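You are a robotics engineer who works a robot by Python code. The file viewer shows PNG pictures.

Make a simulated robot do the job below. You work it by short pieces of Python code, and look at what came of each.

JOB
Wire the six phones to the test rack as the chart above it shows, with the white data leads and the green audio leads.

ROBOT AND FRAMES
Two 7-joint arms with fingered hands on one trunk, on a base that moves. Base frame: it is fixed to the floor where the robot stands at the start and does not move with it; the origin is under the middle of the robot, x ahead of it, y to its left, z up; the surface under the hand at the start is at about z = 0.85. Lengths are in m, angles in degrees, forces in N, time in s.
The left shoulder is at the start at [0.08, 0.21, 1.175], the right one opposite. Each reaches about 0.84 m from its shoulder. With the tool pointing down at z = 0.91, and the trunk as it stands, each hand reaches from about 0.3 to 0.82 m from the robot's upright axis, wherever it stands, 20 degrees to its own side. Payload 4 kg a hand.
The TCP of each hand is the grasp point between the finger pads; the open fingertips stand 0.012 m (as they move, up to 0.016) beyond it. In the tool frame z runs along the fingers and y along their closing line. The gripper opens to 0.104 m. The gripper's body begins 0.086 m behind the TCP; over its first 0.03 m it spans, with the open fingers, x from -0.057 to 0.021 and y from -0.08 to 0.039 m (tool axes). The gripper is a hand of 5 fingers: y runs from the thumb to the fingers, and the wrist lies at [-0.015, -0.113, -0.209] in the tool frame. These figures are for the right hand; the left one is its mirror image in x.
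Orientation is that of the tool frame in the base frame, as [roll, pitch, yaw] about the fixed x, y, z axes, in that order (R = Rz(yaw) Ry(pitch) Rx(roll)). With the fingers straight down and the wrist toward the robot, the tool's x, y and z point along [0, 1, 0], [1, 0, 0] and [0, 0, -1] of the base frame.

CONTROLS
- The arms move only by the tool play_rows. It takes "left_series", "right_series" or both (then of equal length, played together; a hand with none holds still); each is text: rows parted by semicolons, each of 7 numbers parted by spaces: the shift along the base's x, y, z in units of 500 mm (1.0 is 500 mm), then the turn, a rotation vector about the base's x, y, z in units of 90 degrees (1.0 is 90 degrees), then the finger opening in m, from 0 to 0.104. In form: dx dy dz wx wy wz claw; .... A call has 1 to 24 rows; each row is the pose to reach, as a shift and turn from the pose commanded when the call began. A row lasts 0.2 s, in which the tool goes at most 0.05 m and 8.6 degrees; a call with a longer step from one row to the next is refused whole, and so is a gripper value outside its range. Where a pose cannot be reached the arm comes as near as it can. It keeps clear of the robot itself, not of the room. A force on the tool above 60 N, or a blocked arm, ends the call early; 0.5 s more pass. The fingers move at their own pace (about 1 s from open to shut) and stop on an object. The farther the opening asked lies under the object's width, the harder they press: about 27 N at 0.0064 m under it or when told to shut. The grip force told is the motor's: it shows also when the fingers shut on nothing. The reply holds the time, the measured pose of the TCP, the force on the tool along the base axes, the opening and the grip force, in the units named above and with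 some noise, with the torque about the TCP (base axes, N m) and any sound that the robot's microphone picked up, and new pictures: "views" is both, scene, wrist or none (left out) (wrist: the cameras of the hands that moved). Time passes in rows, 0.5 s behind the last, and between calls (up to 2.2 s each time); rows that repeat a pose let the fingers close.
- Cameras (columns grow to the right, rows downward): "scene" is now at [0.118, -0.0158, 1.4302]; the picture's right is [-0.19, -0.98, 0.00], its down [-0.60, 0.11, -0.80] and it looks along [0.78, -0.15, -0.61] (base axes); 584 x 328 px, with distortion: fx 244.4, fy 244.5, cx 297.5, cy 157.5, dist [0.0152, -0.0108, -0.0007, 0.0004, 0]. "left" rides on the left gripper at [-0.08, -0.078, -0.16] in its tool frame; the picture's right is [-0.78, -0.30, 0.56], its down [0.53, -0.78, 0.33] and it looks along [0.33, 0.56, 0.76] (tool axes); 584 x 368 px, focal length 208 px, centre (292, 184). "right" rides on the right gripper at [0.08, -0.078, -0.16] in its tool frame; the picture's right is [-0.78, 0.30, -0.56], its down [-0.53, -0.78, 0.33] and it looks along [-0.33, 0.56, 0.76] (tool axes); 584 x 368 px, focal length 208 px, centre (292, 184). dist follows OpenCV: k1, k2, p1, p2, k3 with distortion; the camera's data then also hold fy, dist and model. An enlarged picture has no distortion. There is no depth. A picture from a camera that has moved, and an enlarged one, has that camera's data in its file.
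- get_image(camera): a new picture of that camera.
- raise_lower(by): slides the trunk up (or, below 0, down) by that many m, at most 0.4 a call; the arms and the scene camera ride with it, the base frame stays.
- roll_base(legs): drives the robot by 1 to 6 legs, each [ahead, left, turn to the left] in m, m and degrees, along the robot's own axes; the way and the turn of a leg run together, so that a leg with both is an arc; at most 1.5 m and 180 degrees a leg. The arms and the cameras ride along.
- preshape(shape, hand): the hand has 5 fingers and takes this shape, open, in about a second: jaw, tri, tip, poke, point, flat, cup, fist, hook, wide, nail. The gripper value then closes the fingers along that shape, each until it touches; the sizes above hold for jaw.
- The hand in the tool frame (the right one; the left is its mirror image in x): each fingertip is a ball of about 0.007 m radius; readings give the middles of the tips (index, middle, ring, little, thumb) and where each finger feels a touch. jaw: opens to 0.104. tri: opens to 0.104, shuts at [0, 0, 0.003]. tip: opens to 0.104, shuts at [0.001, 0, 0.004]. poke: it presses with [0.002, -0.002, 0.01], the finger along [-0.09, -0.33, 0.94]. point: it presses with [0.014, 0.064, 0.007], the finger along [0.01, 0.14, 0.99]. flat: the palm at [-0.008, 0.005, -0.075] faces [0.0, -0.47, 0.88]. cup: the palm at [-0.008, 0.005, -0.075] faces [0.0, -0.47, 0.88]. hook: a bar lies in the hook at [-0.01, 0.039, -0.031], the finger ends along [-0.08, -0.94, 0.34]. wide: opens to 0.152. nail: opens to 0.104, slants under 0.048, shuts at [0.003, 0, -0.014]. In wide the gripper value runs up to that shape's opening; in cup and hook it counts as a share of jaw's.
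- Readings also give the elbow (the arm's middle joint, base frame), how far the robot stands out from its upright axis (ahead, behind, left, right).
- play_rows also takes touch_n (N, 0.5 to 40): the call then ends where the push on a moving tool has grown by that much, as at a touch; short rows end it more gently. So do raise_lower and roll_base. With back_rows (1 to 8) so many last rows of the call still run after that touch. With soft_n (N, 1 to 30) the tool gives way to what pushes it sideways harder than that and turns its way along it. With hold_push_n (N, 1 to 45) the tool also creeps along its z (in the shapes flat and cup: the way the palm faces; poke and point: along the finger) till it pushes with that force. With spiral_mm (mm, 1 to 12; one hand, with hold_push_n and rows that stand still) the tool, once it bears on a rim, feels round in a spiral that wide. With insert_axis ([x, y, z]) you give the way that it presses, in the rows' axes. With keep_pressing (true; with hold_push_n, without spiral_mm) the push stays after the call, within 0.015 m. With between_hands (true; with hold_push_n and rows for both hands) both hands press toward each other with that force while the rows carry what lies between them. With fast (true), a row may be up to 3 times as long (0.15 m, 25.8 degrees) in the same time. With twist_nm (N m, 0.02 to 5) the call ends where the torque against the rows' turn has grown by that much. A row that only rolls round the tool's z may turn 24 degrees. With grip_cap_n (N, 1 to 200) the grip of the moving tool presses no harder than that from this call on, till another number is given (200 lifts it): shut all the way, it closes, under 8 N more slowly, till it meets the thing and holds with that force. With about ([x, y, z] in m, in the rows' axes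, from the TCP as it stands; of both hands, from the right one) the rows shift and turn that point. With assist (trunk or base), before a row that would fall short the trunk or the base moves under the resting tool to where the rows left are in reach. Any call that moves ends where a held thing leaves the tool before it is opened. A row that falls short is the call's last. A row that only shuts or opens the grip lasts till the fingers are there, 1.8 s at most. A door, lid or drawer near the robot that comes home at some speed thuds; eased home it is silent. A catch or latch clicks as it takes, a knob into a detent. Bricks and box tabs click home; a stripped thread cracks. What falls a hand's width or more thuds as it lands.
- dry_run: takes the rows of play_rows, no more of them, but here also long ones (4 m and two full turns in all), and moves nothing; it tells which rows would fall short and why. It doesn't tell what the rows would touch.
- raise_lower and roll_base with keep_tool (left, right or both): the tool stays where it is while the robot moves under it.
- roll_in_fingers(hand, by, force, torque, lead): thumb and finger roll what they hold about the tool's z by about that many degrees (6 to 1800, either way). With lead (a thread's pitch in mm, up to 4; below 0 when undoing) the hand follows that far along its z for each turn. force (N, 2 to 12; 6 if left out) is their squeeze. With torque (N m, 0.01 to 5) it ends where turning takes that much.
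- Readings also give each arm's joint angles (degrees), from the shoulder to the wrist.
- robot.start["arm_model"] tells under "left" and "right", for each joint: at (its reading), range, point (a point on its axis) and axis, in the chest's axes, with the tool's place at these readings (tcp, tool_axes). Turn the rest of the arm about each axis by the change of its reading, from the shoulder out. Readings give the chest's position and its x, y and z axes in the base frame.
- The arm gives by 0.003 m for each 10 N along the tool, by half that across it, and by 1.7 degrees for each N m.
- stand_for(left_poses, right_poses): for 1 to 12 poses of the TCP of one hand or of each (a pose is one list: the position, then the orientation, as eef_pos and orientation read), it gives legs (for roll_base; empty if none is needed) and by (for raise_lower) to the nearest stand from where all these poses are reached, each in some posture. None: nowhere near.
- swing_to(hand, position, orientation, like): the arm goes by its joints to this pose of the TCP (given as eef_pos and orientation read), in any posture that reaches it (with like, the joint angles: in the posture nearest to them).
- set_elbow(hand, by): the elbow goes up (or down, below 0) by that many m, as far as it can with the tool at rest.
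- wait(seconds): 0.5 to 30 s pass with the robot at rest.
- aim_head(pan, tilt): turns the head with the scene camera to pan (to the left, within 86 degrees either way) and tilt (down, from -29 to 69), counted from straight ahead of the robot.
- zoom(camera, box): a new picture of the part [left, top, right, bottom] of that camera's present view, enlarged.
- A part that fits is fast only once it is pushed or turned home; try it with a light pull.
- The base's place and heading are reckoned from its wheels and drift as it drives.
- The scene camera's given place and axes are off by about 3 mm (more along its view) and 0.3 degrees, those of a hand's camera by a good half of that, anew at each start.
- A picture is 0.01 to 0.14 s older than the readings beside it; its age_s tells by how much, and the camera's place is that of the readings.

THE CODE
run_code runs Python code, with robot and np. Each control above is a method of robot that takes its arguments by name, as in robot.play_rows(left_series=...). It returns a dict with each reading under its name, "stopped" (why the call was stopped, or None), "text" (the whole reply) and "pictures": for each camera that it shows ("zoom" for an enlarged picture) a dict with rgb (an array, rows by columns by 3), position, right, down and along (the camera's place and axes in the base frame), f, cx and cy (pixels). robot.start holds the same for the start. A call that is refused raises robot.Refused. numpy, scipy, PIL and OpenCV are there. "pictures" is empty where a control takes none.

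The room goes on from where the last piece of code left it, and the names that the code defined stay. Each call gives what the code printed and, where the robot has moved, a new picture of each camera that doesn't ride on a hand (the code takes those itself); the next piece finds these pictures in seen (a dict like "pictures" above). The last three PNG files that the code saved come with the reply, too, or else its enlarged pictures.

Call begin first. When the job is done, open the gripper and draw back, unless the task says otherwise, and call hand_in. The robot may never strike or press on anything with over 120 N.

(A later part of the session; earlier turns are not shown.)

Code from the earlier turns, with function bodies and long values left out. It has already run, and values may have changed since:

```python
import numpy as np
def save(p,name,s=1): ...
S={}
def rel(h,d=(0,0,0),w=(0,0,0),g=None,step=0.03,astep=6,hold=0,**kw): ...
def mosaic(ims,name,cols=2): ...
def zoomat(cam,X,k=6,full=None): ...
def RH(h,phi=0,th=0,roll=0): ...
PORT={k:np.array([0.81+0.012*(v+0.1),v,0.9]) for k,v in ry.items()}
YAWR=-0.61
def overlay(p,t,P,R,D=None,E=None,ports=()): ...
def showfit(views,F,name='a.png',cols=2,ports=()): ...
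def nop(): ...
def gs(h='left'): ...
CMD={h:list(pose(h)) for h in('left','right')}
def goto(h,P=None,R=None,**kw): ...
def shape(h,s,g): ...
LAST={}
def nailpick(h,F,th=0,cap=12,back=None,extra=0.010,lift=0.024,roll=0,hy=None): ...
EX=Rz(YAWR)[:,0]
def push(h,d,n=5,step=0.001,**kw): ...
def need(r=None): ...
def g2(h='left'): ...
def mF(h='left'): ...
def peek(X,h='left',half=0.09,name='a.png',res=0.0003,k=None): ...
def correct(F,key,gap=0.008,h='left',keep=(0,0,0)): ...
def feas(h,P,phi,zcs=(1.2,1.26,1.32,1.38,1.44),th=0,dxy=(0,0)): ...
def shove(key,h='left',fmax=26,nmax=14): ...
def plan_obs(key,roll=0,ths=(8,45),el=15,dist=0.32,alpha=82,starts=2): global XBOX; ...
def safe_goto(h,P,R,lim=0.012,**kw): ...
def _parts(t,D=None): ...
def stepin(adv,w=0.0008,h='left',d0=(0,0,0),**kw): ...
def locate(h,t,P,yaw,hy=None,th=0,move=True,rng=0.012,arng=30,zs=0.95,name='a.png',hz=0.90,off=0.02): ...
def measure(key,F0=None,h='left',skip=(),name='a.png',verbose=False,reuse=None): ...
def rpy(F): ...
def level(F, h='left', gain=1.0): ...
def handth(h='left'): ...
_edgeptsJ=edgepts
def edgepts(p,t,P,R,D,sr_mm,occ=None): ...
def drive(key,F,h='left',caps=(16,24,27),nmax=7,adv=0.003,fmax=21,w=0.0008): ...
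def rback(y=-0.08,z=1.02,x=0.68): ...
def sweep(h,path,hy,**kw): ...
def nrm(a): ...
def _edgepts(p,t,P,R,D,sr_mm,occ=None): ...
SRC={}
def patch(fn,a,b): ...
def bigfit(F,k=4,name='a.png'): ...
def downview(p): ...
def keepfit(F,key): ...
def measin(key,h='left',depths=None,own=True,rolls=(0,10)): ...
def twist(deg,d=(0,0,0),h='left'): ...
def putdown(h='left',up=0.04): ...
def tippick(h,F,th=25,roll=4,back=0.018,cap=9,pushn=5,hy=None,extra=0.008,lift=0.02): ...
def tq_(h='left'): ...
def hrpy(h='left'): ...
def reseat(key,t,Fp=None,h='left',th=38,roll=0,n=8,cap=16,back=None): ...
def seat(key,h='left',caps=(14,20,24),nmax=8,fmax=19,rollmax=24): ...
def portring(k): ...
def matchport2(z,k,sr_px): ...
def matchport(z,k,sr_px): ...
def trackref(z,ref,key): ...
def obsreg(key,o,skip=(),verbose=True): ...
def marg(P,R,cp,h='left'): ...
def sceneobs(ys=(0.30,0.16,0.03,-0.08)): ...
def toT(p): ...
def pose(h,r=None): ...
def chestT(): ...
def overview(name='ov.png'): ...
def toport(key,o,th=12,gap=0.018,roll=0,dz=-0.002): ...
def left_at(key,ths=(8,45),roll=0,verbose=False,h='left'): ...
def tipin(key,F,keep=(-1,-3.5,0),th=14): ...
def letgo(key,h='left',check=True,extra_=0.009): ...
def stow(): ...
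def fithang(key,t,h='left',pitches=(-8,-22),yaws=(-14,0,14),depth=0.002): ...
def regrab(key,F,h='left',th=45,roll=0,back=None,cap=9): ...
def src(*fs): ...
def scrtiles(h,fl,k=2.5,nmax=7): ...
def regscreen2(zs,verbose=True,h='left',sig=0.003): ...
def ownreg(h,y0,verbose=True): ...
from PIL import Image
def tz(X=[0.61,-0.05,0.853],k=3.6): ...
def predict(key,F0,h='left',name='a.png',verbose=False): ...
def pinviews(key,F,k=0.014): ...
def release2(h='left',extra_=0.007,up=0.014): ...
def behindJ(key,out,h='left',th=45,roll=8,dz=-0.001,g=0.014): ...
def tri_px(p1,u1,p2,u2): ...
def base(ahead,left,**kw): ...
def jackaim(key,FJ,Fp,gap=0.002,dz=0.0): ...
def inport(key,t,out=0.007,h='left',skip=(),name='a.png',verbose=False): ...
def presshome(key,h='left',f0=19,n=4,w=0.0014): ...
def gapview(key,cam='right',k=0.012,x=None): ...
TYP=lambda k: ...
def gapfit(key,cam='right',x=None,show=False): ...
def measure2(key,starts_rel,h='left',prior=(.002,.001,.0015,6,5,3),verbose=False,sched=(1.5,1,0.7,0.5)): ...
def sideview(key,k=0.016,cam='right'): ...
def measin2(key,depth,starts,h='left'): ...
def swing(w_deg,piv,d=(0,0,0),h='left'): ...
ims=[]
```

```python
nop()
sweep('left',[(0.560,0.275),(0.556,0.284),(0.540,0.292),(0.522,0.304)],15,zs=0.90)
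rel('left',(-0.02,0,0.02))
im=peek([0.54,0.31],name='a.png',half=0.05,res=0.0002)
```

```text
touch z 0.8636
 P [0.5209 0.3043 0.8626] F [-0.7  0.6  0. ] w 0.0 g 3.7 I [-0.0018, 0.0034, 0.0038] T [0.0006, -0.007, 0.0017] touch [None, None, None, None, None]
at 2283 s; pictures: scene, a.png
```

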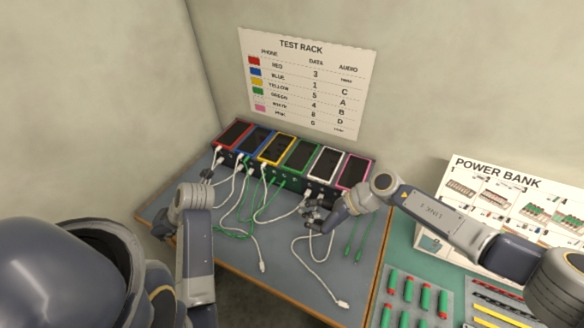

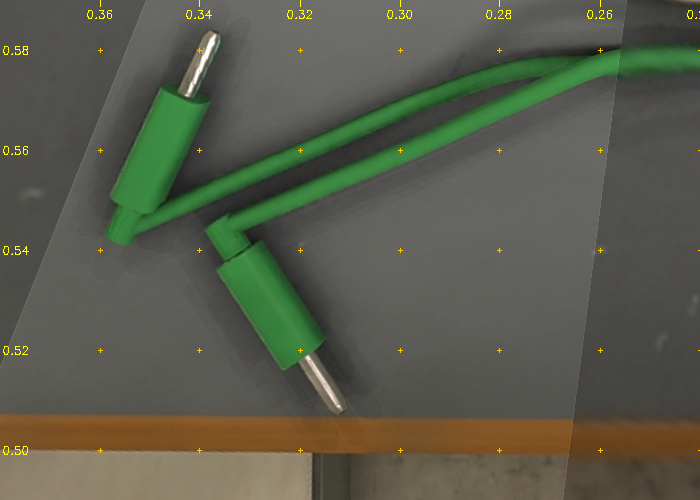

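```python
nop()
feas('left',[0.532,0.328,0.85],-148,zcs=(1.24,1.28,1.33,1.38))
shape('left','nail',0.018)
safe_goto('left',[0.53,0.32,0.93],RH('left',-70,0))
F=locate('left','J',[0.519,0.3195],-148,hy=-145,zs=0.9,off=0.012)
ims=list(LAST['loc'])
if abs(F['P'][2]-0.854)<0.002:
    ok=nailpick('left',F,cap=7,back=0.016,hy=F['yaw']+3,extra=0.009);ims+=LAST['pk']
mosaic(ims,'a.png')
```

```text
left [0.532, 0.328, 0.85] -148 1.24: m4 c0.055 | 1.28: m6 c0.055 | 1.33: m12 c0.055 | 1.38: m20 c0.055
loc [0.5166 0.3159 0.854 ] -146.0 [71, 71, 51, 51, 71] [  -0.3    0.7 -146. ]
 P [0.5304 0.3273 0.8435] F [-0.9 -0.2  0.1] w 0.0185 g 0.1 I [-0.0033, 0.0159, -0.0144] T [-0.0031, -0.0172, -0.0149] touch [[-0.0072, 0.0123, -0.0065], None, None, None, None]
 P [0.5307 0.3268 0.8434] F [ 0.8 -0.9  3.3] w 0.0062 g 5.4 I [-0.0038, 0.0076, -0.0143] T [-0.0029, -0.0115, -0.0163] touch [[-0.0034, 0.007, -0.0105], None, None, None, [-0.0023, -0.0061, -0.0146]]
 P [0.5311 0.3268 0.8672] F [ 0.5 -0.3  0.3] w 0.0051 g 4.7 I [-0.0038, 0.0076, -0.0143] T [-0.0019, -0.0123, -0.0149] touch [[-0.0034, 0.0034, -0.0125], None, None, None, [-0.0037, -0.0056, -0.0131]]
 P [0.5312 0.3267 0.8671] F [-0.1 -0.2 -0.3] w 0.0039 g 7.2 I [-0.0036, 0.0065, -0.0145] T [-0.0027, -0.0115, -0.015] touch [[-0.0032, 0.0036, -0.0113], None, None, None, [-0.0023, -0.0059, -0.0129]]
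at 2301 s; pictures: scene, a.png
```

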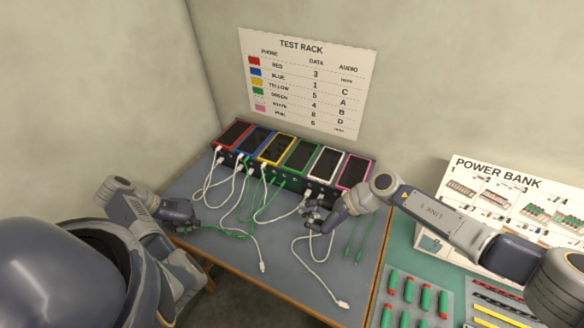

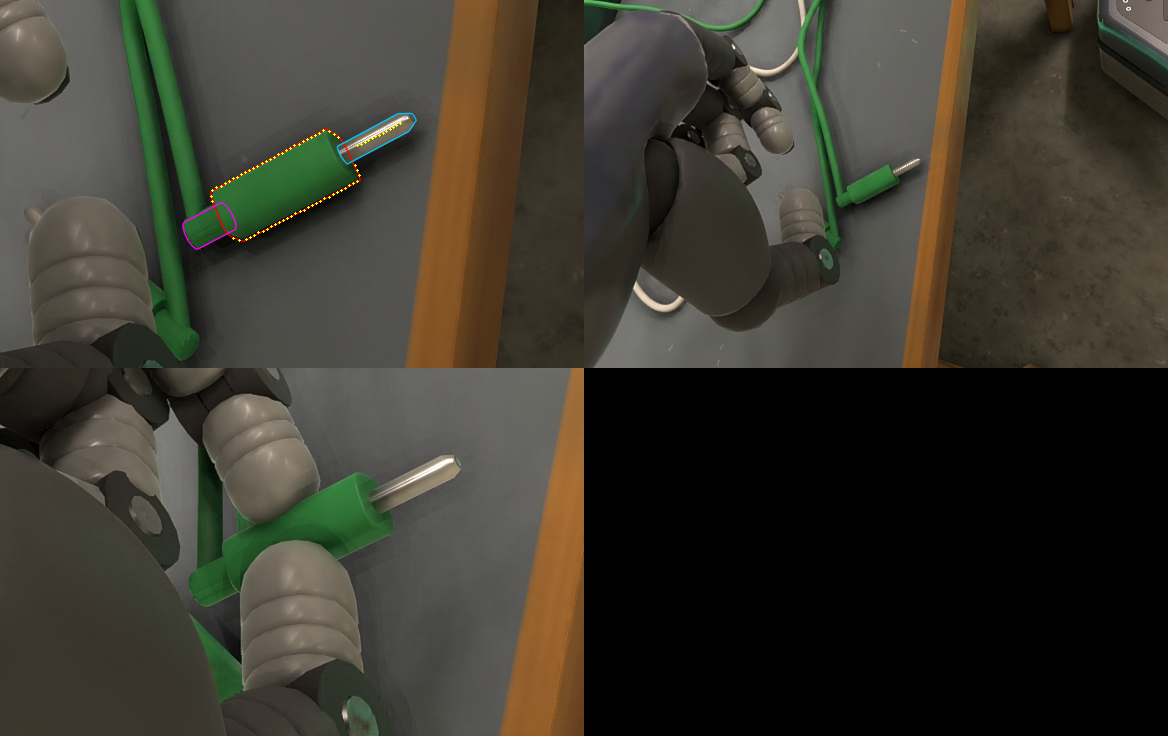

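```python
nop()
safe_goto('left',[0.52,0.31,0.91],RH('left',-120,0),step=0.015,lim=-0.02)
safe_goto('left',[0.49,0.28,0.96],RH('left',-70,0),step=0.015,lim=-0.02)
safe_goto('left',[0.50,0.33,1.0],RH('left',-30,10),step=0.015,lim=-0.02,hold=1);gs()
z=zoomat('scene',[0.66,0.18,0.88],3.5);z2=zoomat('right',[0.66,0.19,0.88],2.5)
save(np.array(Image.fromarray(z['rgb']).resize((1168,656),Image.LANCZOS)),'a.png');save(np.array(Image.fromarray(z2['rgb']).resize((1168,736),Image.LANCZOS)),'b.png')
```

```text
P [0.5008 0.3296 0.9988] F [ 0.1 -0.1 -0.8] w 0.0037 g 6.7 I [-0.0036, 0.0065, -0.0145] T [-0.0018, -0.0107, -0.0154] touch [[-0.0022, 0.0036, -0.0113], None, None, None, [-0.0018, -0.0059, -0.013]]
at 2306 s; pictures: scene, a.png, b.png
```

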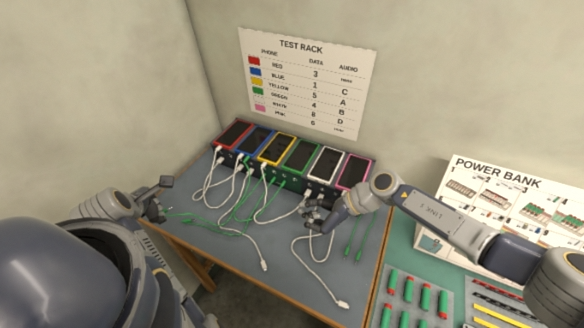

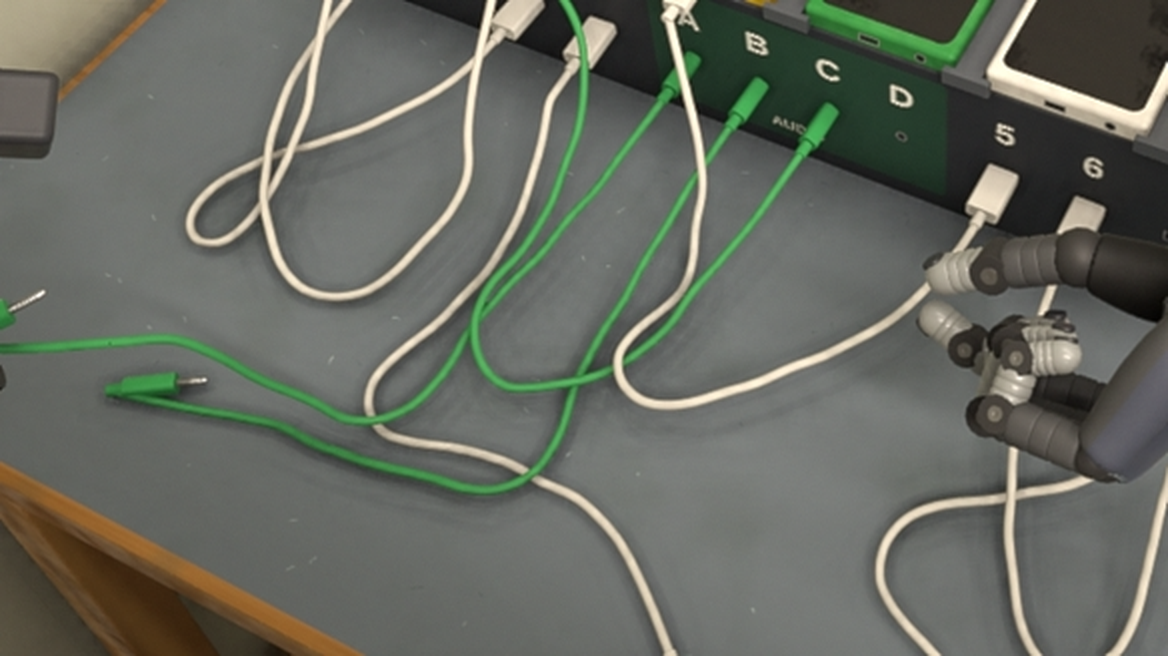

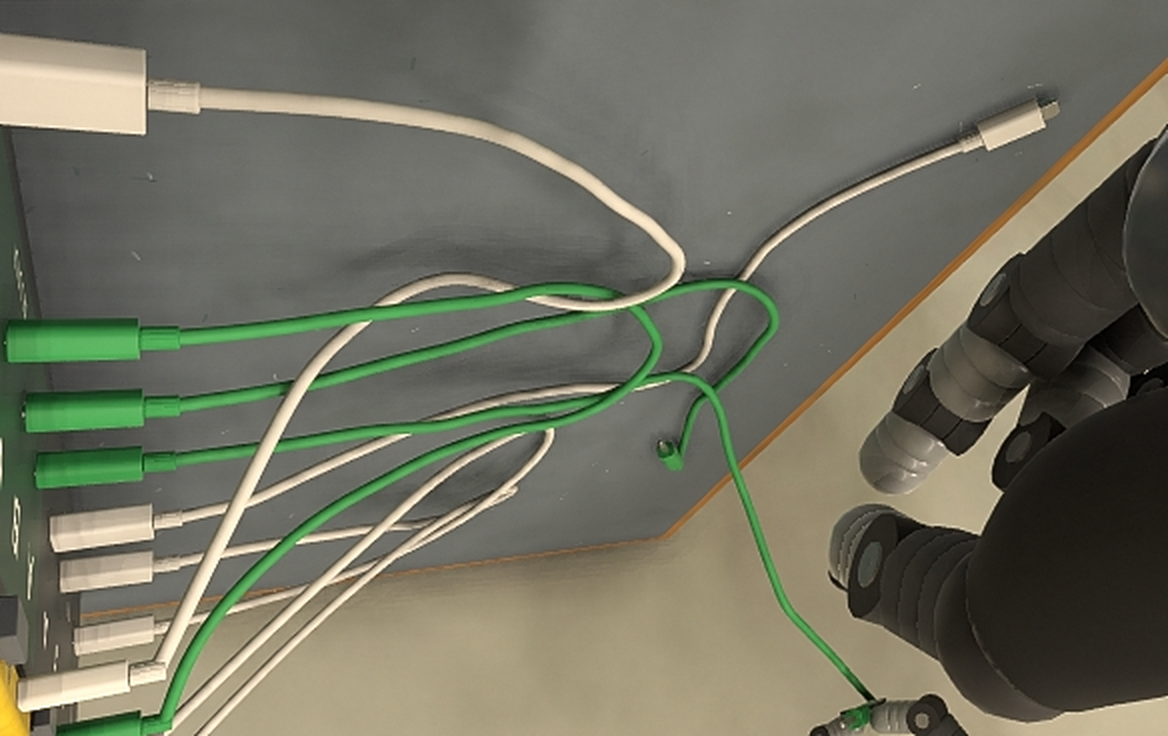

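```python
nop()
safe_goto('right',CMD['right'][0]+[-0.0,-0.05,0.01],CMD['right'][1])
safe_goto('left',[0.58,0.26,1.04],RH('left',-5,10),step=0.015,lim=-0.02)
safe_goto('left',[0.70,0.19,1.01],RH('left',0,10,10),step=0.015,lim=-0.02);gs()
o=plan_obs('yellowJ',roll=(0,20),ths=(12,),el=14,dist=0.31,alpha=90,starts=5)
F=toport('yellowJ',o,th=10,gap=0.022,roll=19,dz=0.002)
showfit(F['views'],F,'a.png',ports=['yellowJ']);mosaic(LAST['fit'],'b.png');print(hrpy())
```

```text
P [0.7008 0.188  1.01  ] F [0.6 0.7 0.2] w 0.0035 g 6.6 I [-0.0036, 0.0065, -0.0145] T [-0.0021, -0.012, -0.0153] touch [[-0.0015, 0.0023, -0.0103], None, None, None, [-0.0036, -0.0059, -0.0123]]
cost 1.4 a 87 e 13 D 0.36 uv [127. 302.] cl 0.035 sl 0.039 m 45 cam [ 0.779 -0.18   1.042] P [ 0.671 -0.029  0.981] q [  6.  57. -77.  58. -78.  70. -28.]
 P [0.7594 0.1779 0.9535] F [ 0.4  0.  -0.6] w 0.0035 g 6.7 I [-0.0036, 0.0065, -0.0145] T [-0.0021, -0.012, -0.0153] touch [[-0.0022, 0.002, -0.0101], None, None, None, [-0.0022, -0.0066, -0.0132]]
reg [ 1.6 -1.5  0.4  3.9  0.4  0.5] greenC:0.10 D:0.04 greenC:0.02 whiteC:0.21 whiteJ:0.10
regscreen [ 0.1 -2.9 -2.2  2.8  0.5  0.2] [133, 28] [151, 151, 140] 0.1
  fit re 0 n [53, 39] [62, 61, 60] in 0.80 sl 0.5 pinch [-14.8  -1.5  -2.4]  tip-port mm [-23.41  -5.42   3.94] rpy [33.9 -5.  -5.2]
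  fit re 0 n [53, 39] [61, 58, 53] in 0.78 sl 0.6 pinch [-14.7  -1.5  -2.3]  tip-port mm [-23.48  -5.33   3.87] rpy [33.3 -5.  -5.2]
[19.3 -9.5 -3.9]
at 2315 s; pictures: scene, a.png, b.png
```

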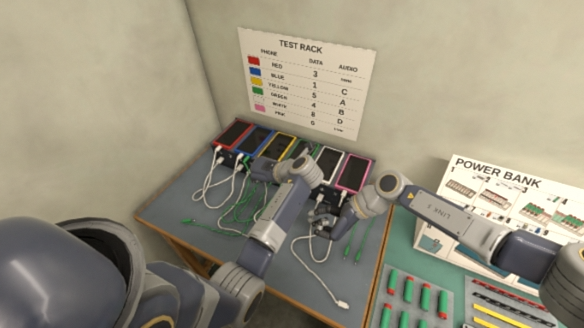

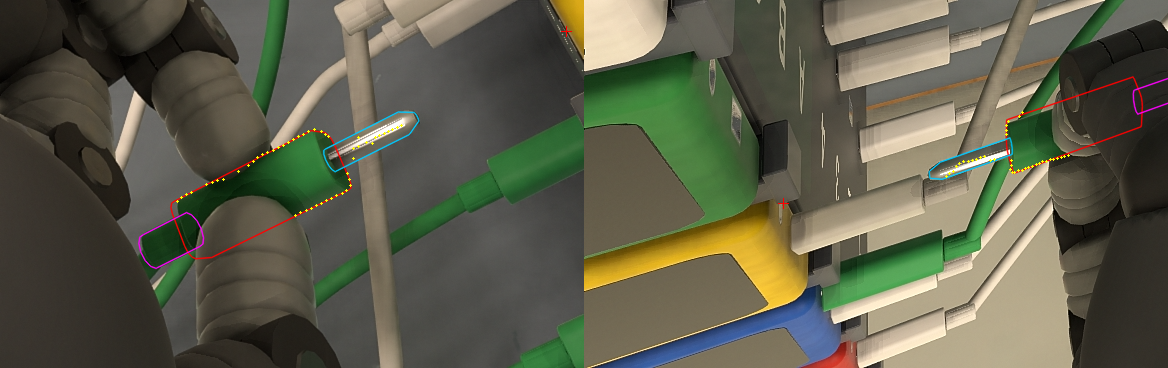

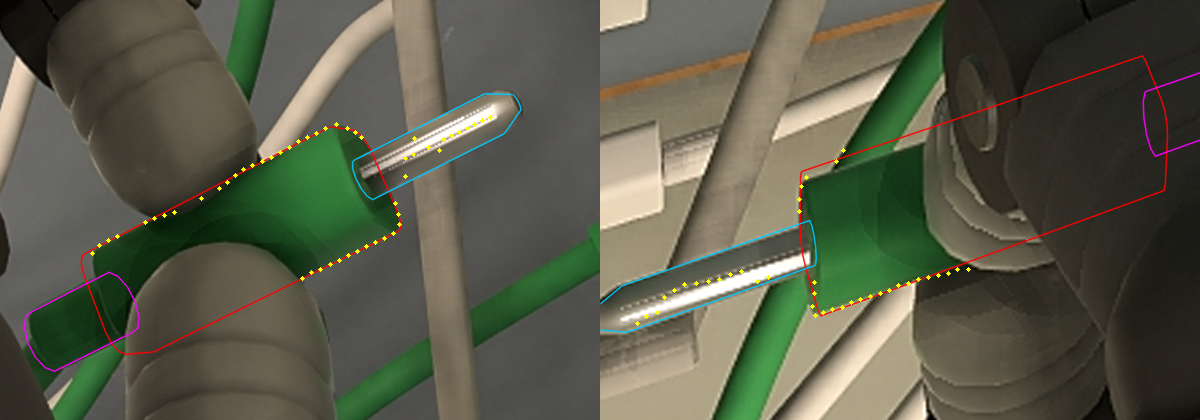

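```python
nop()
correct(F,'yellowJ',0.018,keep=(0,-0.5,0));need()
F=measure('yellowJ',F,name=None,reuse=False);FJ=F;ims=list(LAST['fit'])
if np.abs(rpy(F)[1:]).max()>2:
    correct(F,'yellowJ',0.012,keep=(0,-0.5,0));need();Fp=predict('yellowJ',FJ,name=None)
else: Fp=F
Fp=jackaim('yellowJ',FJ,Fp,gap=0.0025);gs();print(hrpy())
mosaic(ims+LAST['fit']+pinviews('yellowJ',Fp),'a.png')
```

```text
fit re 0 n [48, 37] [54, 52, 52] in 0.72 sl 1.3 pinch [-16.5  -1.2   0. ]  tip-port mm [-18.63  -4.03   3.71] rpy [34.7 -8.7 -9.3]
  tip-port mm [-10.75  -0.84  -0.49] rpy [34.1 -0.1  0.2]
  tip-port mm [-2.12  0.49  0.76] rpy [34.1 -0.2  0.1]
  tip-port mm [-2.54 -0.33 -0.23] rpy [34.1 -0.2  0.2]
 P [0.7749 0.1785 0.9536] F [ 0.4 -1.   0.2] w 0.0035 g 7.5 I [-0.0036, 0.0065, -0.0145] T [-0.0022, -0.0114, -0.015] touch [[-0.0016, 0.0024, -0.0105], None, None, None, [-0.002, -0.0057, -0.0118]]
[20.   3.3 10.6]
at 2319 s; pictures: scene, a.png
```

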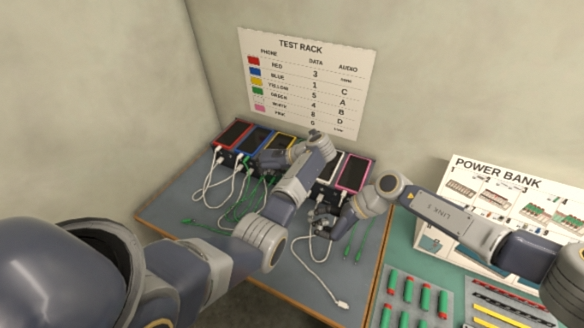

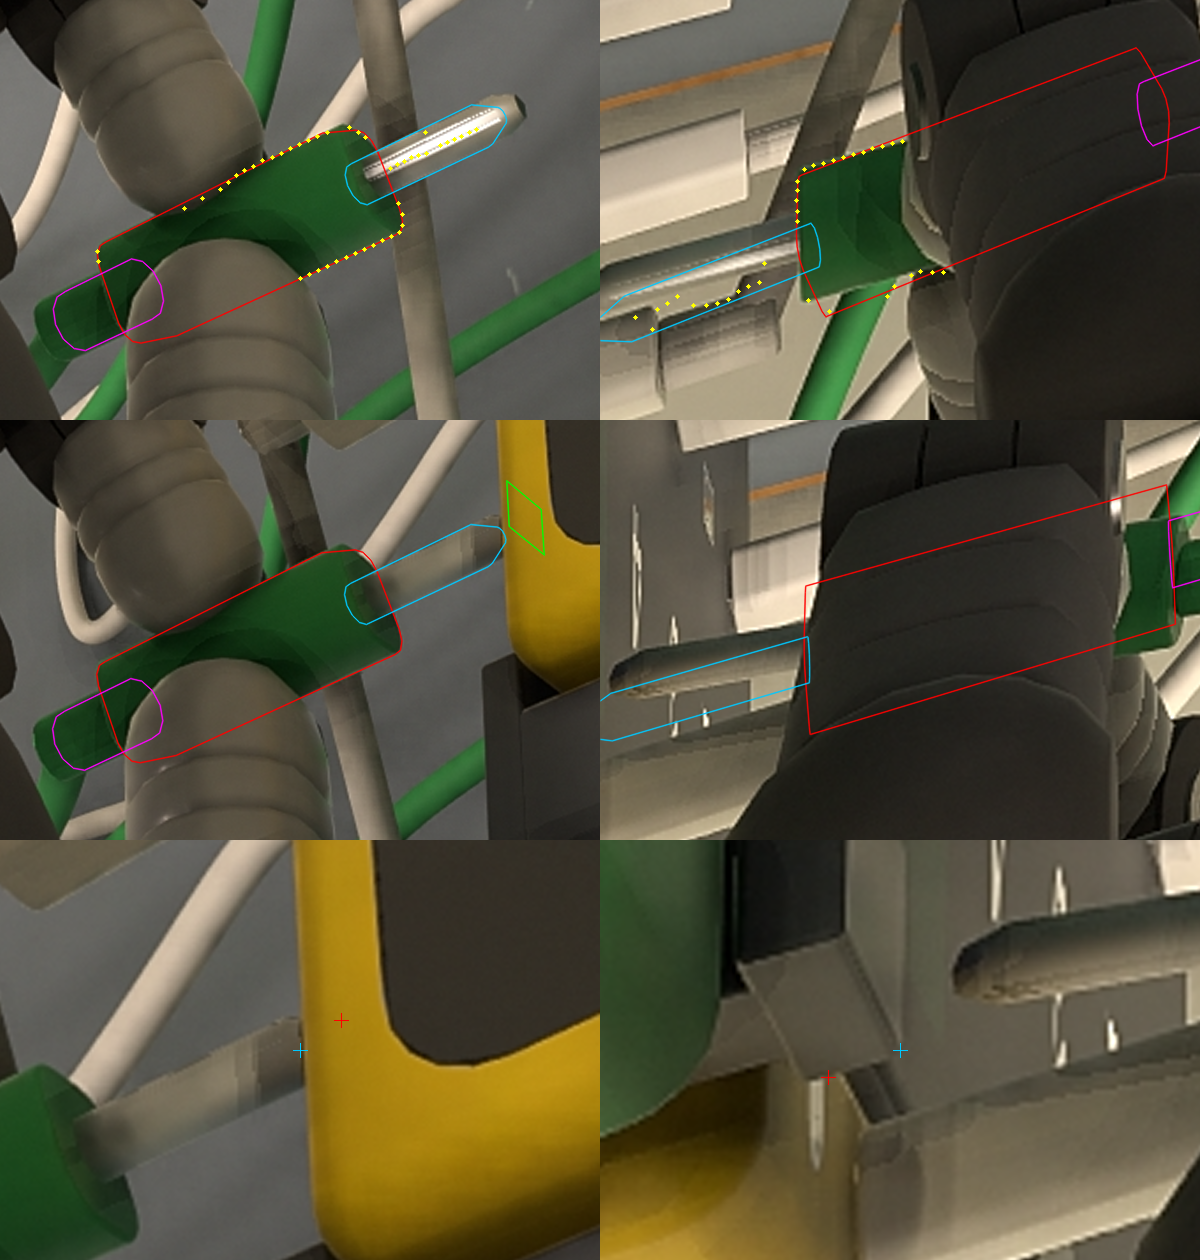

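```python
nop()
rel('left',(-0.016,0,0),step=0.006)
goto('left',[0.7594,0.1779,0.9535],RH('left',YAWR+1,6,19.5),step=0.006,astep=4,hold=1);gs();print(hrpy())
F=measure2('yellowJ',[((-15,-1.5,z),(r,p,-1)) for z in(-1.5,0) for r in(14,-15,0,35) for p in(3,7)],prior=(.002,.001,.0015,20,4,3))
mosaic(LAST['fit'],'a.png');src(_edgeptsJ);print(SRC['edgepts'])
```

```text
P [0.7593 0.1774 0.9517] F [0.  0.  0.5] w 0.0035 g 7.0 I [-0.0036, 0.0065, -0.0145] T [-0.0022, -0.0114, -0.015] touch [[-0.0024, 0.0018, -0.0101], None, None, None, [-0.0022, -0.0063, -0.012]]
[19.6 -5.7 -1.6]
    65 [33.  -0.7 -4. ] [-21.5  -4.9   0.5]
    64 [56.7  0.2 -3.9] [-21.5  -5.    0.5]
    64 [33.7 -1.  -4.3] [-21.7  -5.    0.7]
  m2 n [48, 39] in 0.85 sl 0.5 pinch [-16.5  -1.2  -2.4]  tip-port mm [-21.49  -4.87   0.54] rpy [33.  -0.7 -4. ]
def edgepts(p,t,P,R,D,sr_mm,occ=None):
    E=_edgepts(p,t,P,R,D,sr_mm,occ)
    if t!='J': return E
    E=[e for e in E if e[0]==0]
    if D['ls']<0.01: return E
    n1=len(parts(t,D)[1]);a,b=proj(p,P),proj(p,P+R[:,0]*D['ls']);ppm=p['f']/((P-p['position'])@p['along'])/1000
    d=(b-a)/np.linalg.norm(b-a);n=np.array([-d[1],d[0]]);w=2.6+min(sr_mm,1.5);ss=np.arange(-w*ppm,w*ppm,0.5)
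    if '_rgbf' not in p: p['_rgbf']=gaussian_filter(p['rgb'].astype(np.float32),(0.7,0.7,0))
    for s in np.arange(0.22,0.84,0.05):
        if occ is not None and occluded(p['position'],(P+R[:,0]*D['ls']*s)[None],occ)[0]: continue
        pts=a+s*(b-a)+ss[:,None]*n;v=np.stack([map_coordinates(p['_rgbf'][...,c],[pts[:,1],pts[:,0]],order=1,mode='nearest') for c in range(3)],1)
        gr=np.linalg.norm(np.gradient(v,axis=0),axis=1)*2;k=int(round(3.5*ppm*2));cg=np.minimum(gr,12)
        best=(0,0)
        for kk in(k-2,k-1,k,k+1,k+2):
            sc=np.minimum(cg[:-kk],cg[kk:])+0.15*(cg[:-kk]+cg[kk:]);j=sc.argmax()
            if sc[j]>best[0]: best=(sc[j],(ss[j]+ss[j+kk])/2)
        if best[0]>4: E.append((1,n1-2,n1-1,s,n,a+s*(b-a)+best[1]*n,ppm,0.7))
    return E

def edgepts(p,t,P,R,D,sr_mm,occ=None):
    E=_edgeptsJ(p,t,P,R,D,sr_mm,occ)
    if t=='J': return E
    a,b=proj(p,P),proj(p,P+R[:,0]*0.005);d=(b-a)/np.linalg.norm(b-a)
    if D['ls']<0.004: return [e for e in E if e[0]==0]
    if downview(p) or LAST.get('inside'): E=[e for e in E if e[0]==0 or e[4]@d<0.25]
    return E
at 2321 s; pictures: scene, a.png
```

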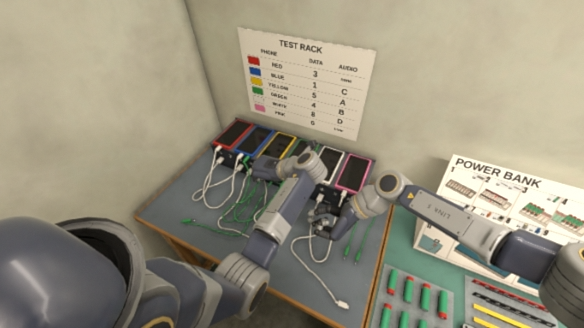

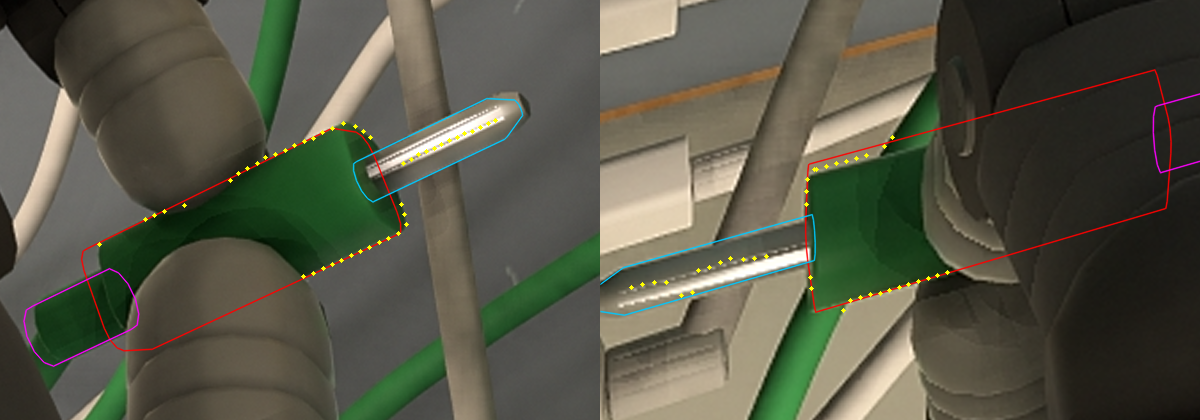

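```python
nop()
FJ=F
correct(F,'yellowJ',0.012,keep=(0,-0.5,-0.3));need();Fp=predict('yellowJ',FJ,name=None)
Fp=jackaim('yellowJ',FJ,Fp,gap=0.0028);gs();print(hrpy())
mosaic(LAST['fit']+pinviews('yellowJ',Fp),'a.png')
```

```text
tip-port mm [-12.35  -0.8   -0.16] rpy [33.  -0.6 -0.4]
  tip-port mm [-2.98  0.14 -0.08] rpy [32.8 -0.6 -0.4]
 P [0.7775 0.1808 0.9521] F [-0.1  0.4 -0.2] w 0.0035 g 6.6 I [-0.0036, 0.0065, -0.0145] T [-0.0022, -0.0114, -0.015] touch [[-0.0021, 0.0016, -0.01], None, None, None, [-0.0026, -0.0058, -0.0116]]
[19.6 -5.5  2.1]
at 2322 s; pictures: scene, a.png
```

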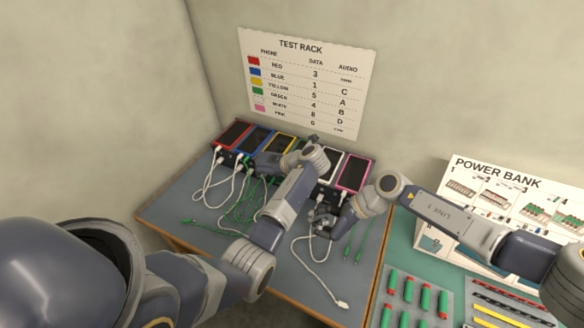

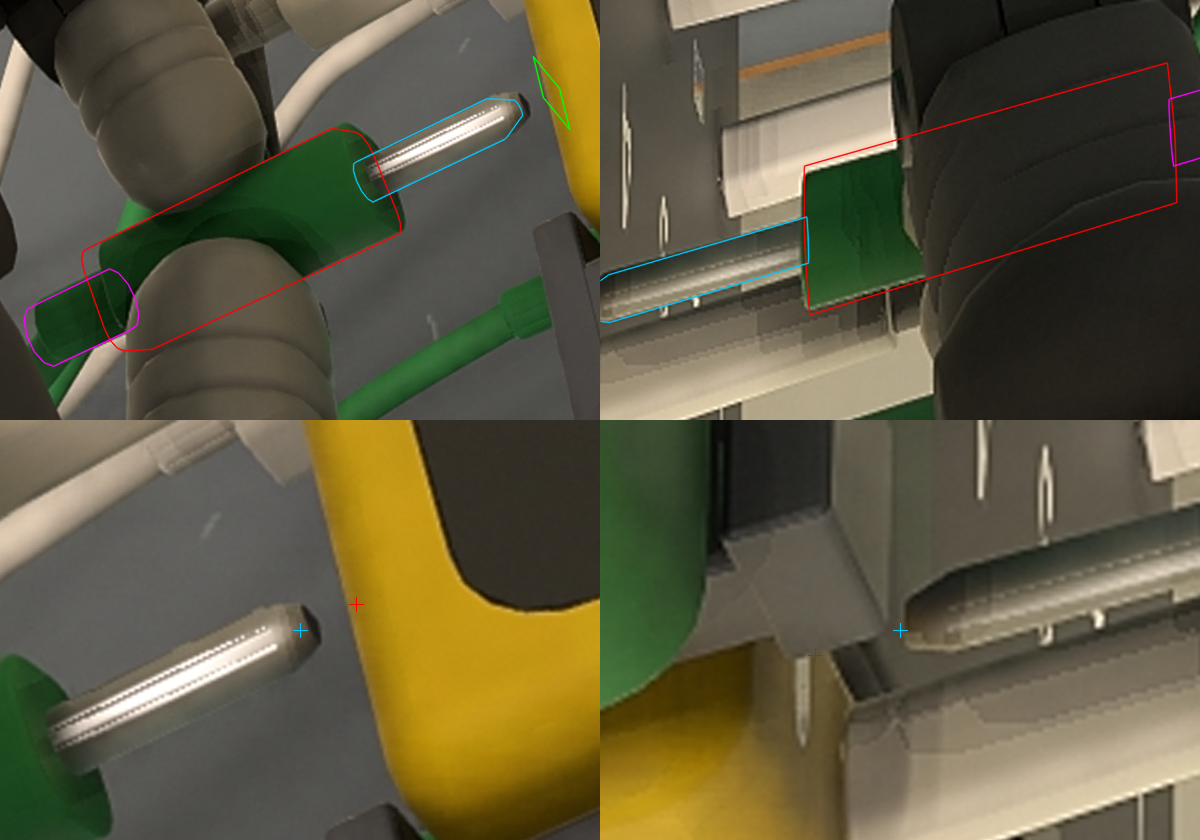

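```python
nop()
rel('left',(0.001,-0.0007,0.0008),hold=1)
ims=[sideview('yellowJ')]
r=push('left',0.010,n=3);g2()
Fp=predict('yellowJ',FJ,name=None);ims.append(sideview('yellowJ'))
mosaic(ims+LAST['fit'],'a.png')
```

```text
push stopped in row 10 (left hand): the force on the tool changed [] P [0.7878 0.1796 0.9536] F [ 0.  -0.4  0.4] w 0.0035 g 7.6 I [-0.0036, 0.0065, -0.0145] T [-0.0012, -0.0103, -0.015] touch [[-0.0024, 0.0029, -0.0108], None, None, None, [-0.0016, -0.0063, -0.0119]]
 P [0.7878 0.1796 0.9536] F [ 0.  -0.4  0.4] T [-0.02 -0.01 -0.02] w 0.0035 g 7.6 tI [-0.0024, 0.0029, -0.0108] tT [-0.0016, -0.0063, -0.0119] 
  tip-port mm [ 6.38 -1.38  1.6 ] rpy [32.8 -0.7 -0.5]
at 2326 s; pictures: scene, a.png
```

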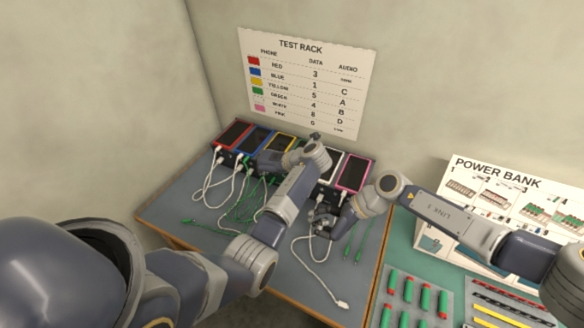

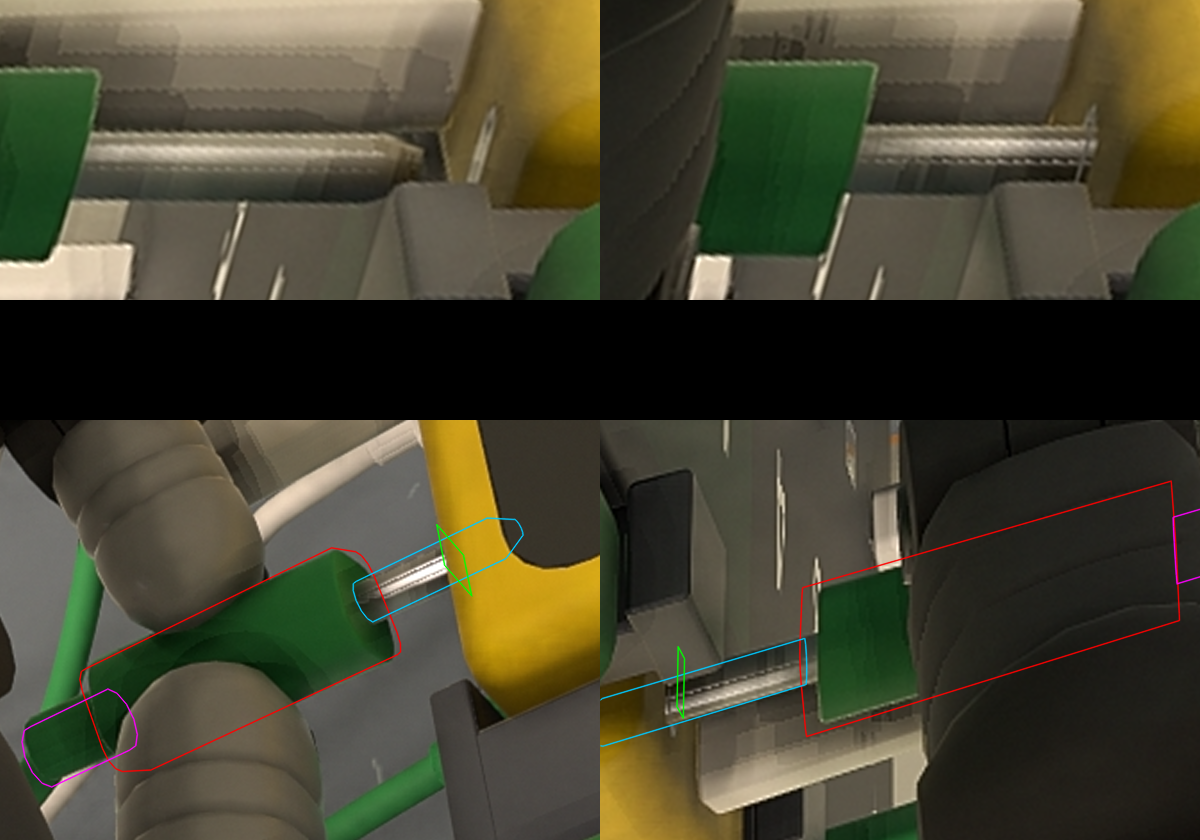

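```python
nop()
for i in range(3):
    r=stepin(0.0015,w=0.0004)
    if -mF('left')[0]>2.5: break
ims=[sideview('yellowJ')];g2()
release2(extra_=0.006);gs();ims.append(sideview('yellowJ'))
Fi=behindJ('yellowJ',0.0065,roll=8)
mosaic(ims+LAST['ip']+[zoomat('left',PORT['yellowJ']-EX*0.03,3.5)['rgb'],zoomat('right',PORT['yellowJ']-EX*0.025,6)['rgb']],'a.png')
```

```text
F [-2.5 -0.8 -0.2] g 7.5 T [-0.0019, -0.0108, -0.0159]  
 P [0.7886 0.1798 0.9522] F [-2.5 -0.8 -0.2] T [ 0.04  0.   -0.07] w 0.0042 g 7.5 tI [-0.0016, 0.0017, -0.0111] tT [-0.0038, -0.0061, -0.0109] 
  rel [-0.6 -0.1 -0.2] None
 P [0.767  0.1716 0.9922] F [-0.4 -0.4 -0.6] w 0.015 g 0.0 I [-0.0037, 0.0151, -0.0137] T [-0.0029, -0.0147, -0.0149] touch [None, None, None, None, None]
  inport yellowJ: face-port mm [-7.3  -0.65  1.07] rpy [ 2.4 -1.2 -2.2] n [53, 91] [118, 118, 117] off [-2.3 -1.  -1.2]
 P [0.771  0.1733 0.9626] F [-0.7 -0.2 -0.2] T [0.   0.   0.01] w 0.0 g 6.6 tI [-0.0048, 0.0026, 0.0086] tT [-0.0052, -0.0043, 0.008]
at 2340 s; pictures: scene, a.png
```

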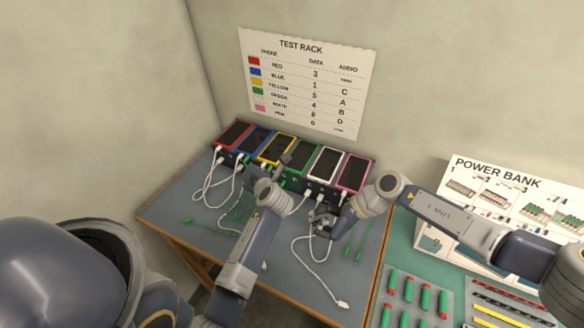

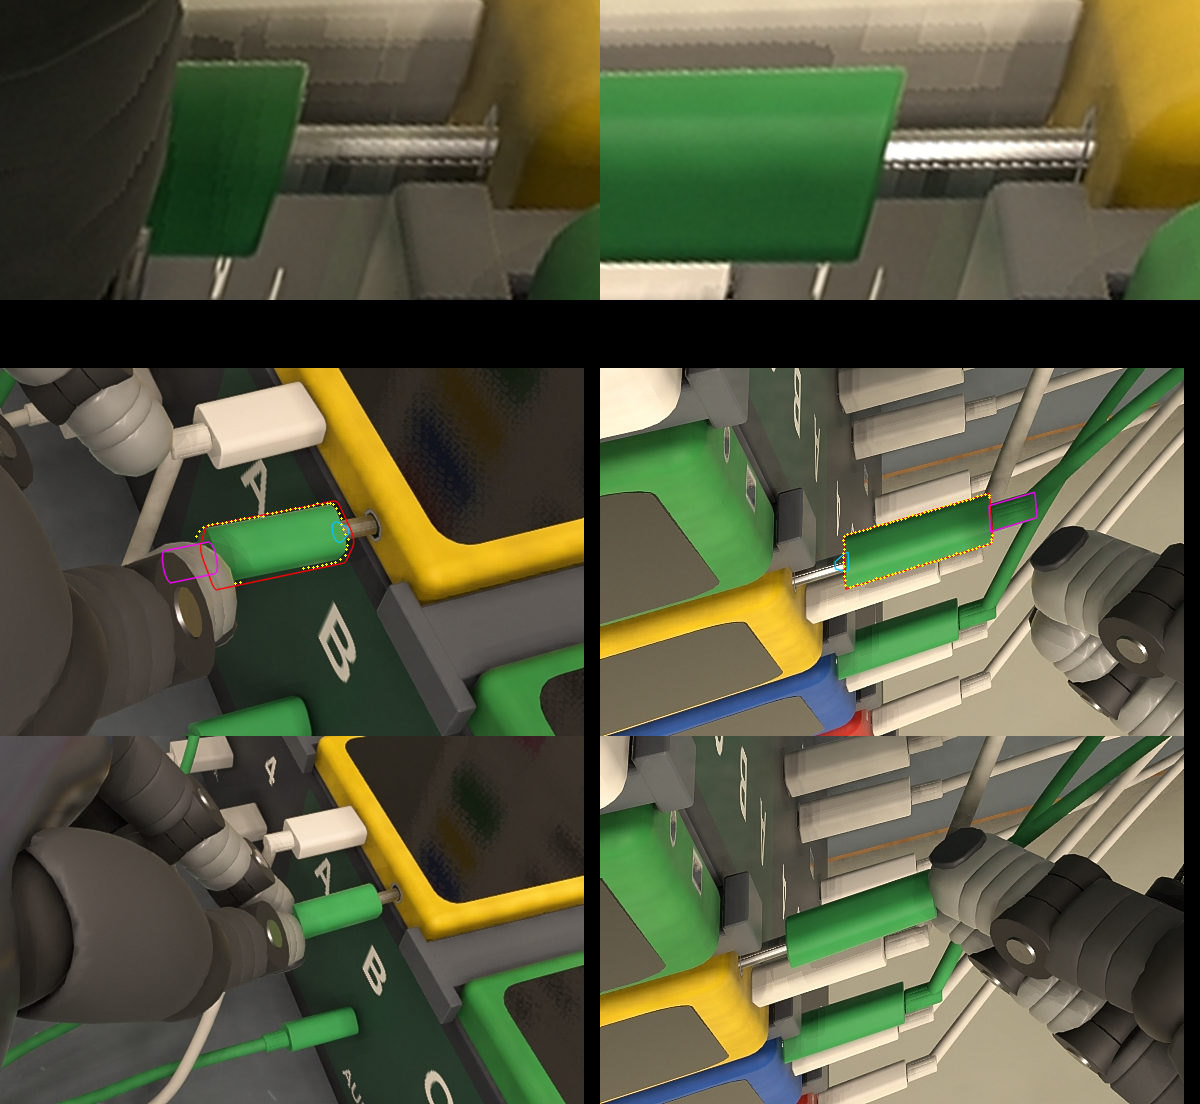

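```python
nop()
sn=shove('yellowJ',fmax=20);g2();print(sn);ims=[sideview('yellowJ')]
if sn: presshome('yellowJ',f0=17,n=2);ims.append(sideview('yellowJ'))
mosaic(ims+[zoomat('left',PORT['yellowJ']-EX*0.02,3.5)['rgb'],zoomat('right',PORT['yellowJ']-EX*0.02,6)['rgb']],'a.png')
```

```text
F [-4.8  0.7  0.3]  
   F [-8.5  1.1  1.2]  
   F [-13.5   0.9   1.5]  
   F [-16.9  -0.2   2.2]  
   F [-19.3   0.8   0.8]  
   F [-18.4  -0.2   1.8]  
   F [-19.3   0.5   1.2]  
   F [-19.5   0.1   1.9]  
   F [-19.5   0.6   1.1]  
   F [-18.5   0.1   1.7]  
   F [-17.6  -0.2   1.9]  
   F [-17.8   0.8   1.8]  
   F [-18.2  -0.3   1.2]  
   F [-17.4   0.4   1.6]  
 P [0.7767 0.1775 0.963 ] F [-17.4   0.4   1.6] T [-0.04  0.03  0.08] w 0.0 g 11.8 tI [-0.0027, 0.0018, 0.0059] tT None 
False
at 2355 s; pictures: scene, a.png
```

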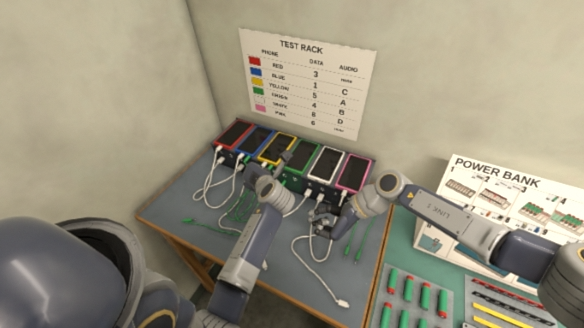

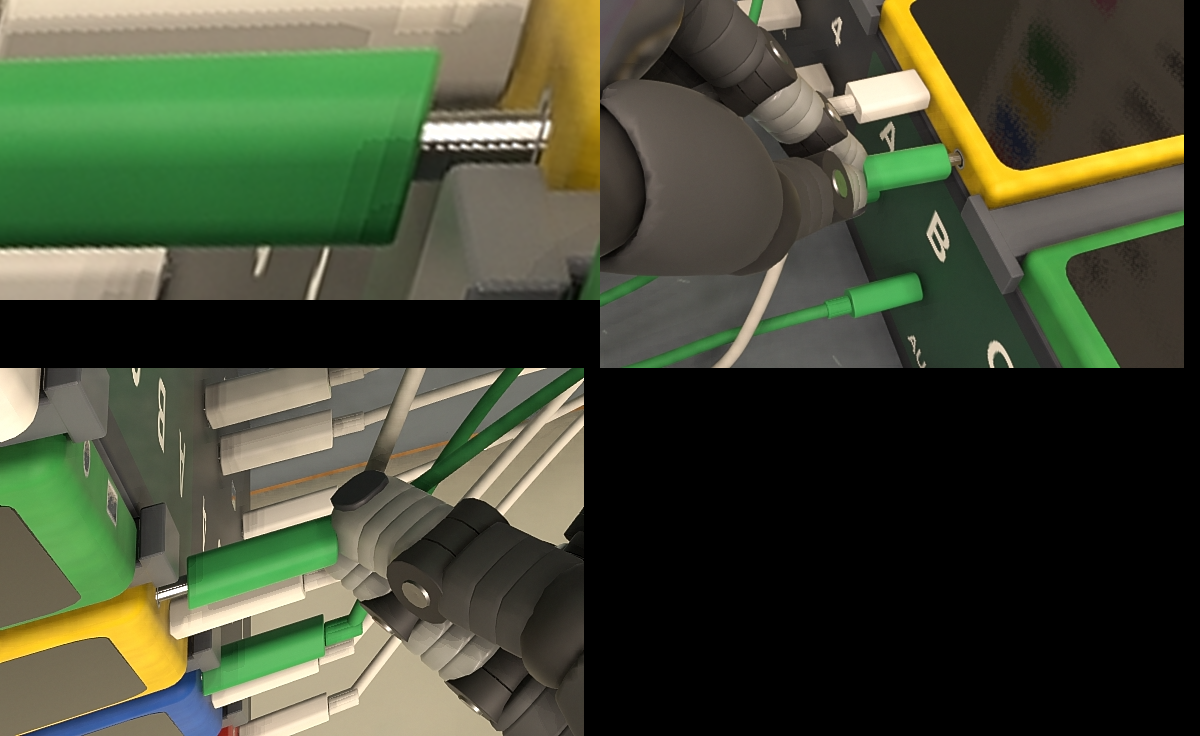

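```python
nop()
rel('left',(-0.008,0,0),step=0.002,hold=2);g2()
def balls(h='left'):
    P,R=CMD[h];T=np.array(S[h+'_fingertips']);return P+R@T[0],P+R@T[4]
Fi=inport('yellowJ','J',0.005,name=None)
I,T=balls();ax=PORT['yellowJ']-Fi['off'];print(((I-ax)*1000).round(1),((T-ax)*1000).round(1),S['left_fingertips'][0],S['left_fingertips'][4],hrpy())
mosaic([overlay(p,'J',Fi['P'],Fi['R'],Fi['D'],e) for p,e in zip(Fi['views'],Fi['E'])]+[zoomat('left',PORT['yellowJ']-EX*0.03,6)['rgb']],'a.png')
```

```text
P [0.775  0.1754 0.9642] F [-4.7  0.4  0.8] T [0.   0.02 0.02] w 0.0 g 12.2 tI None tT None 
  inport yellowJ: face-port mm [-4.02 -0.87  1.  ] rpy [ 2.5 -1.4 -1.8] n [40, 85] [111, 111, 110] off [ 5.1 -4.4  0.2]
[-32.7   1.2   0.8] [-36.4  -4.1  -1.7] [-0.0026, 0.0027, 0.0037] [0.0013, -0.0029, 0.0024] [ 10.6 -43.9  -7.6]
at 2357 s; pictures: scene, a.png
```

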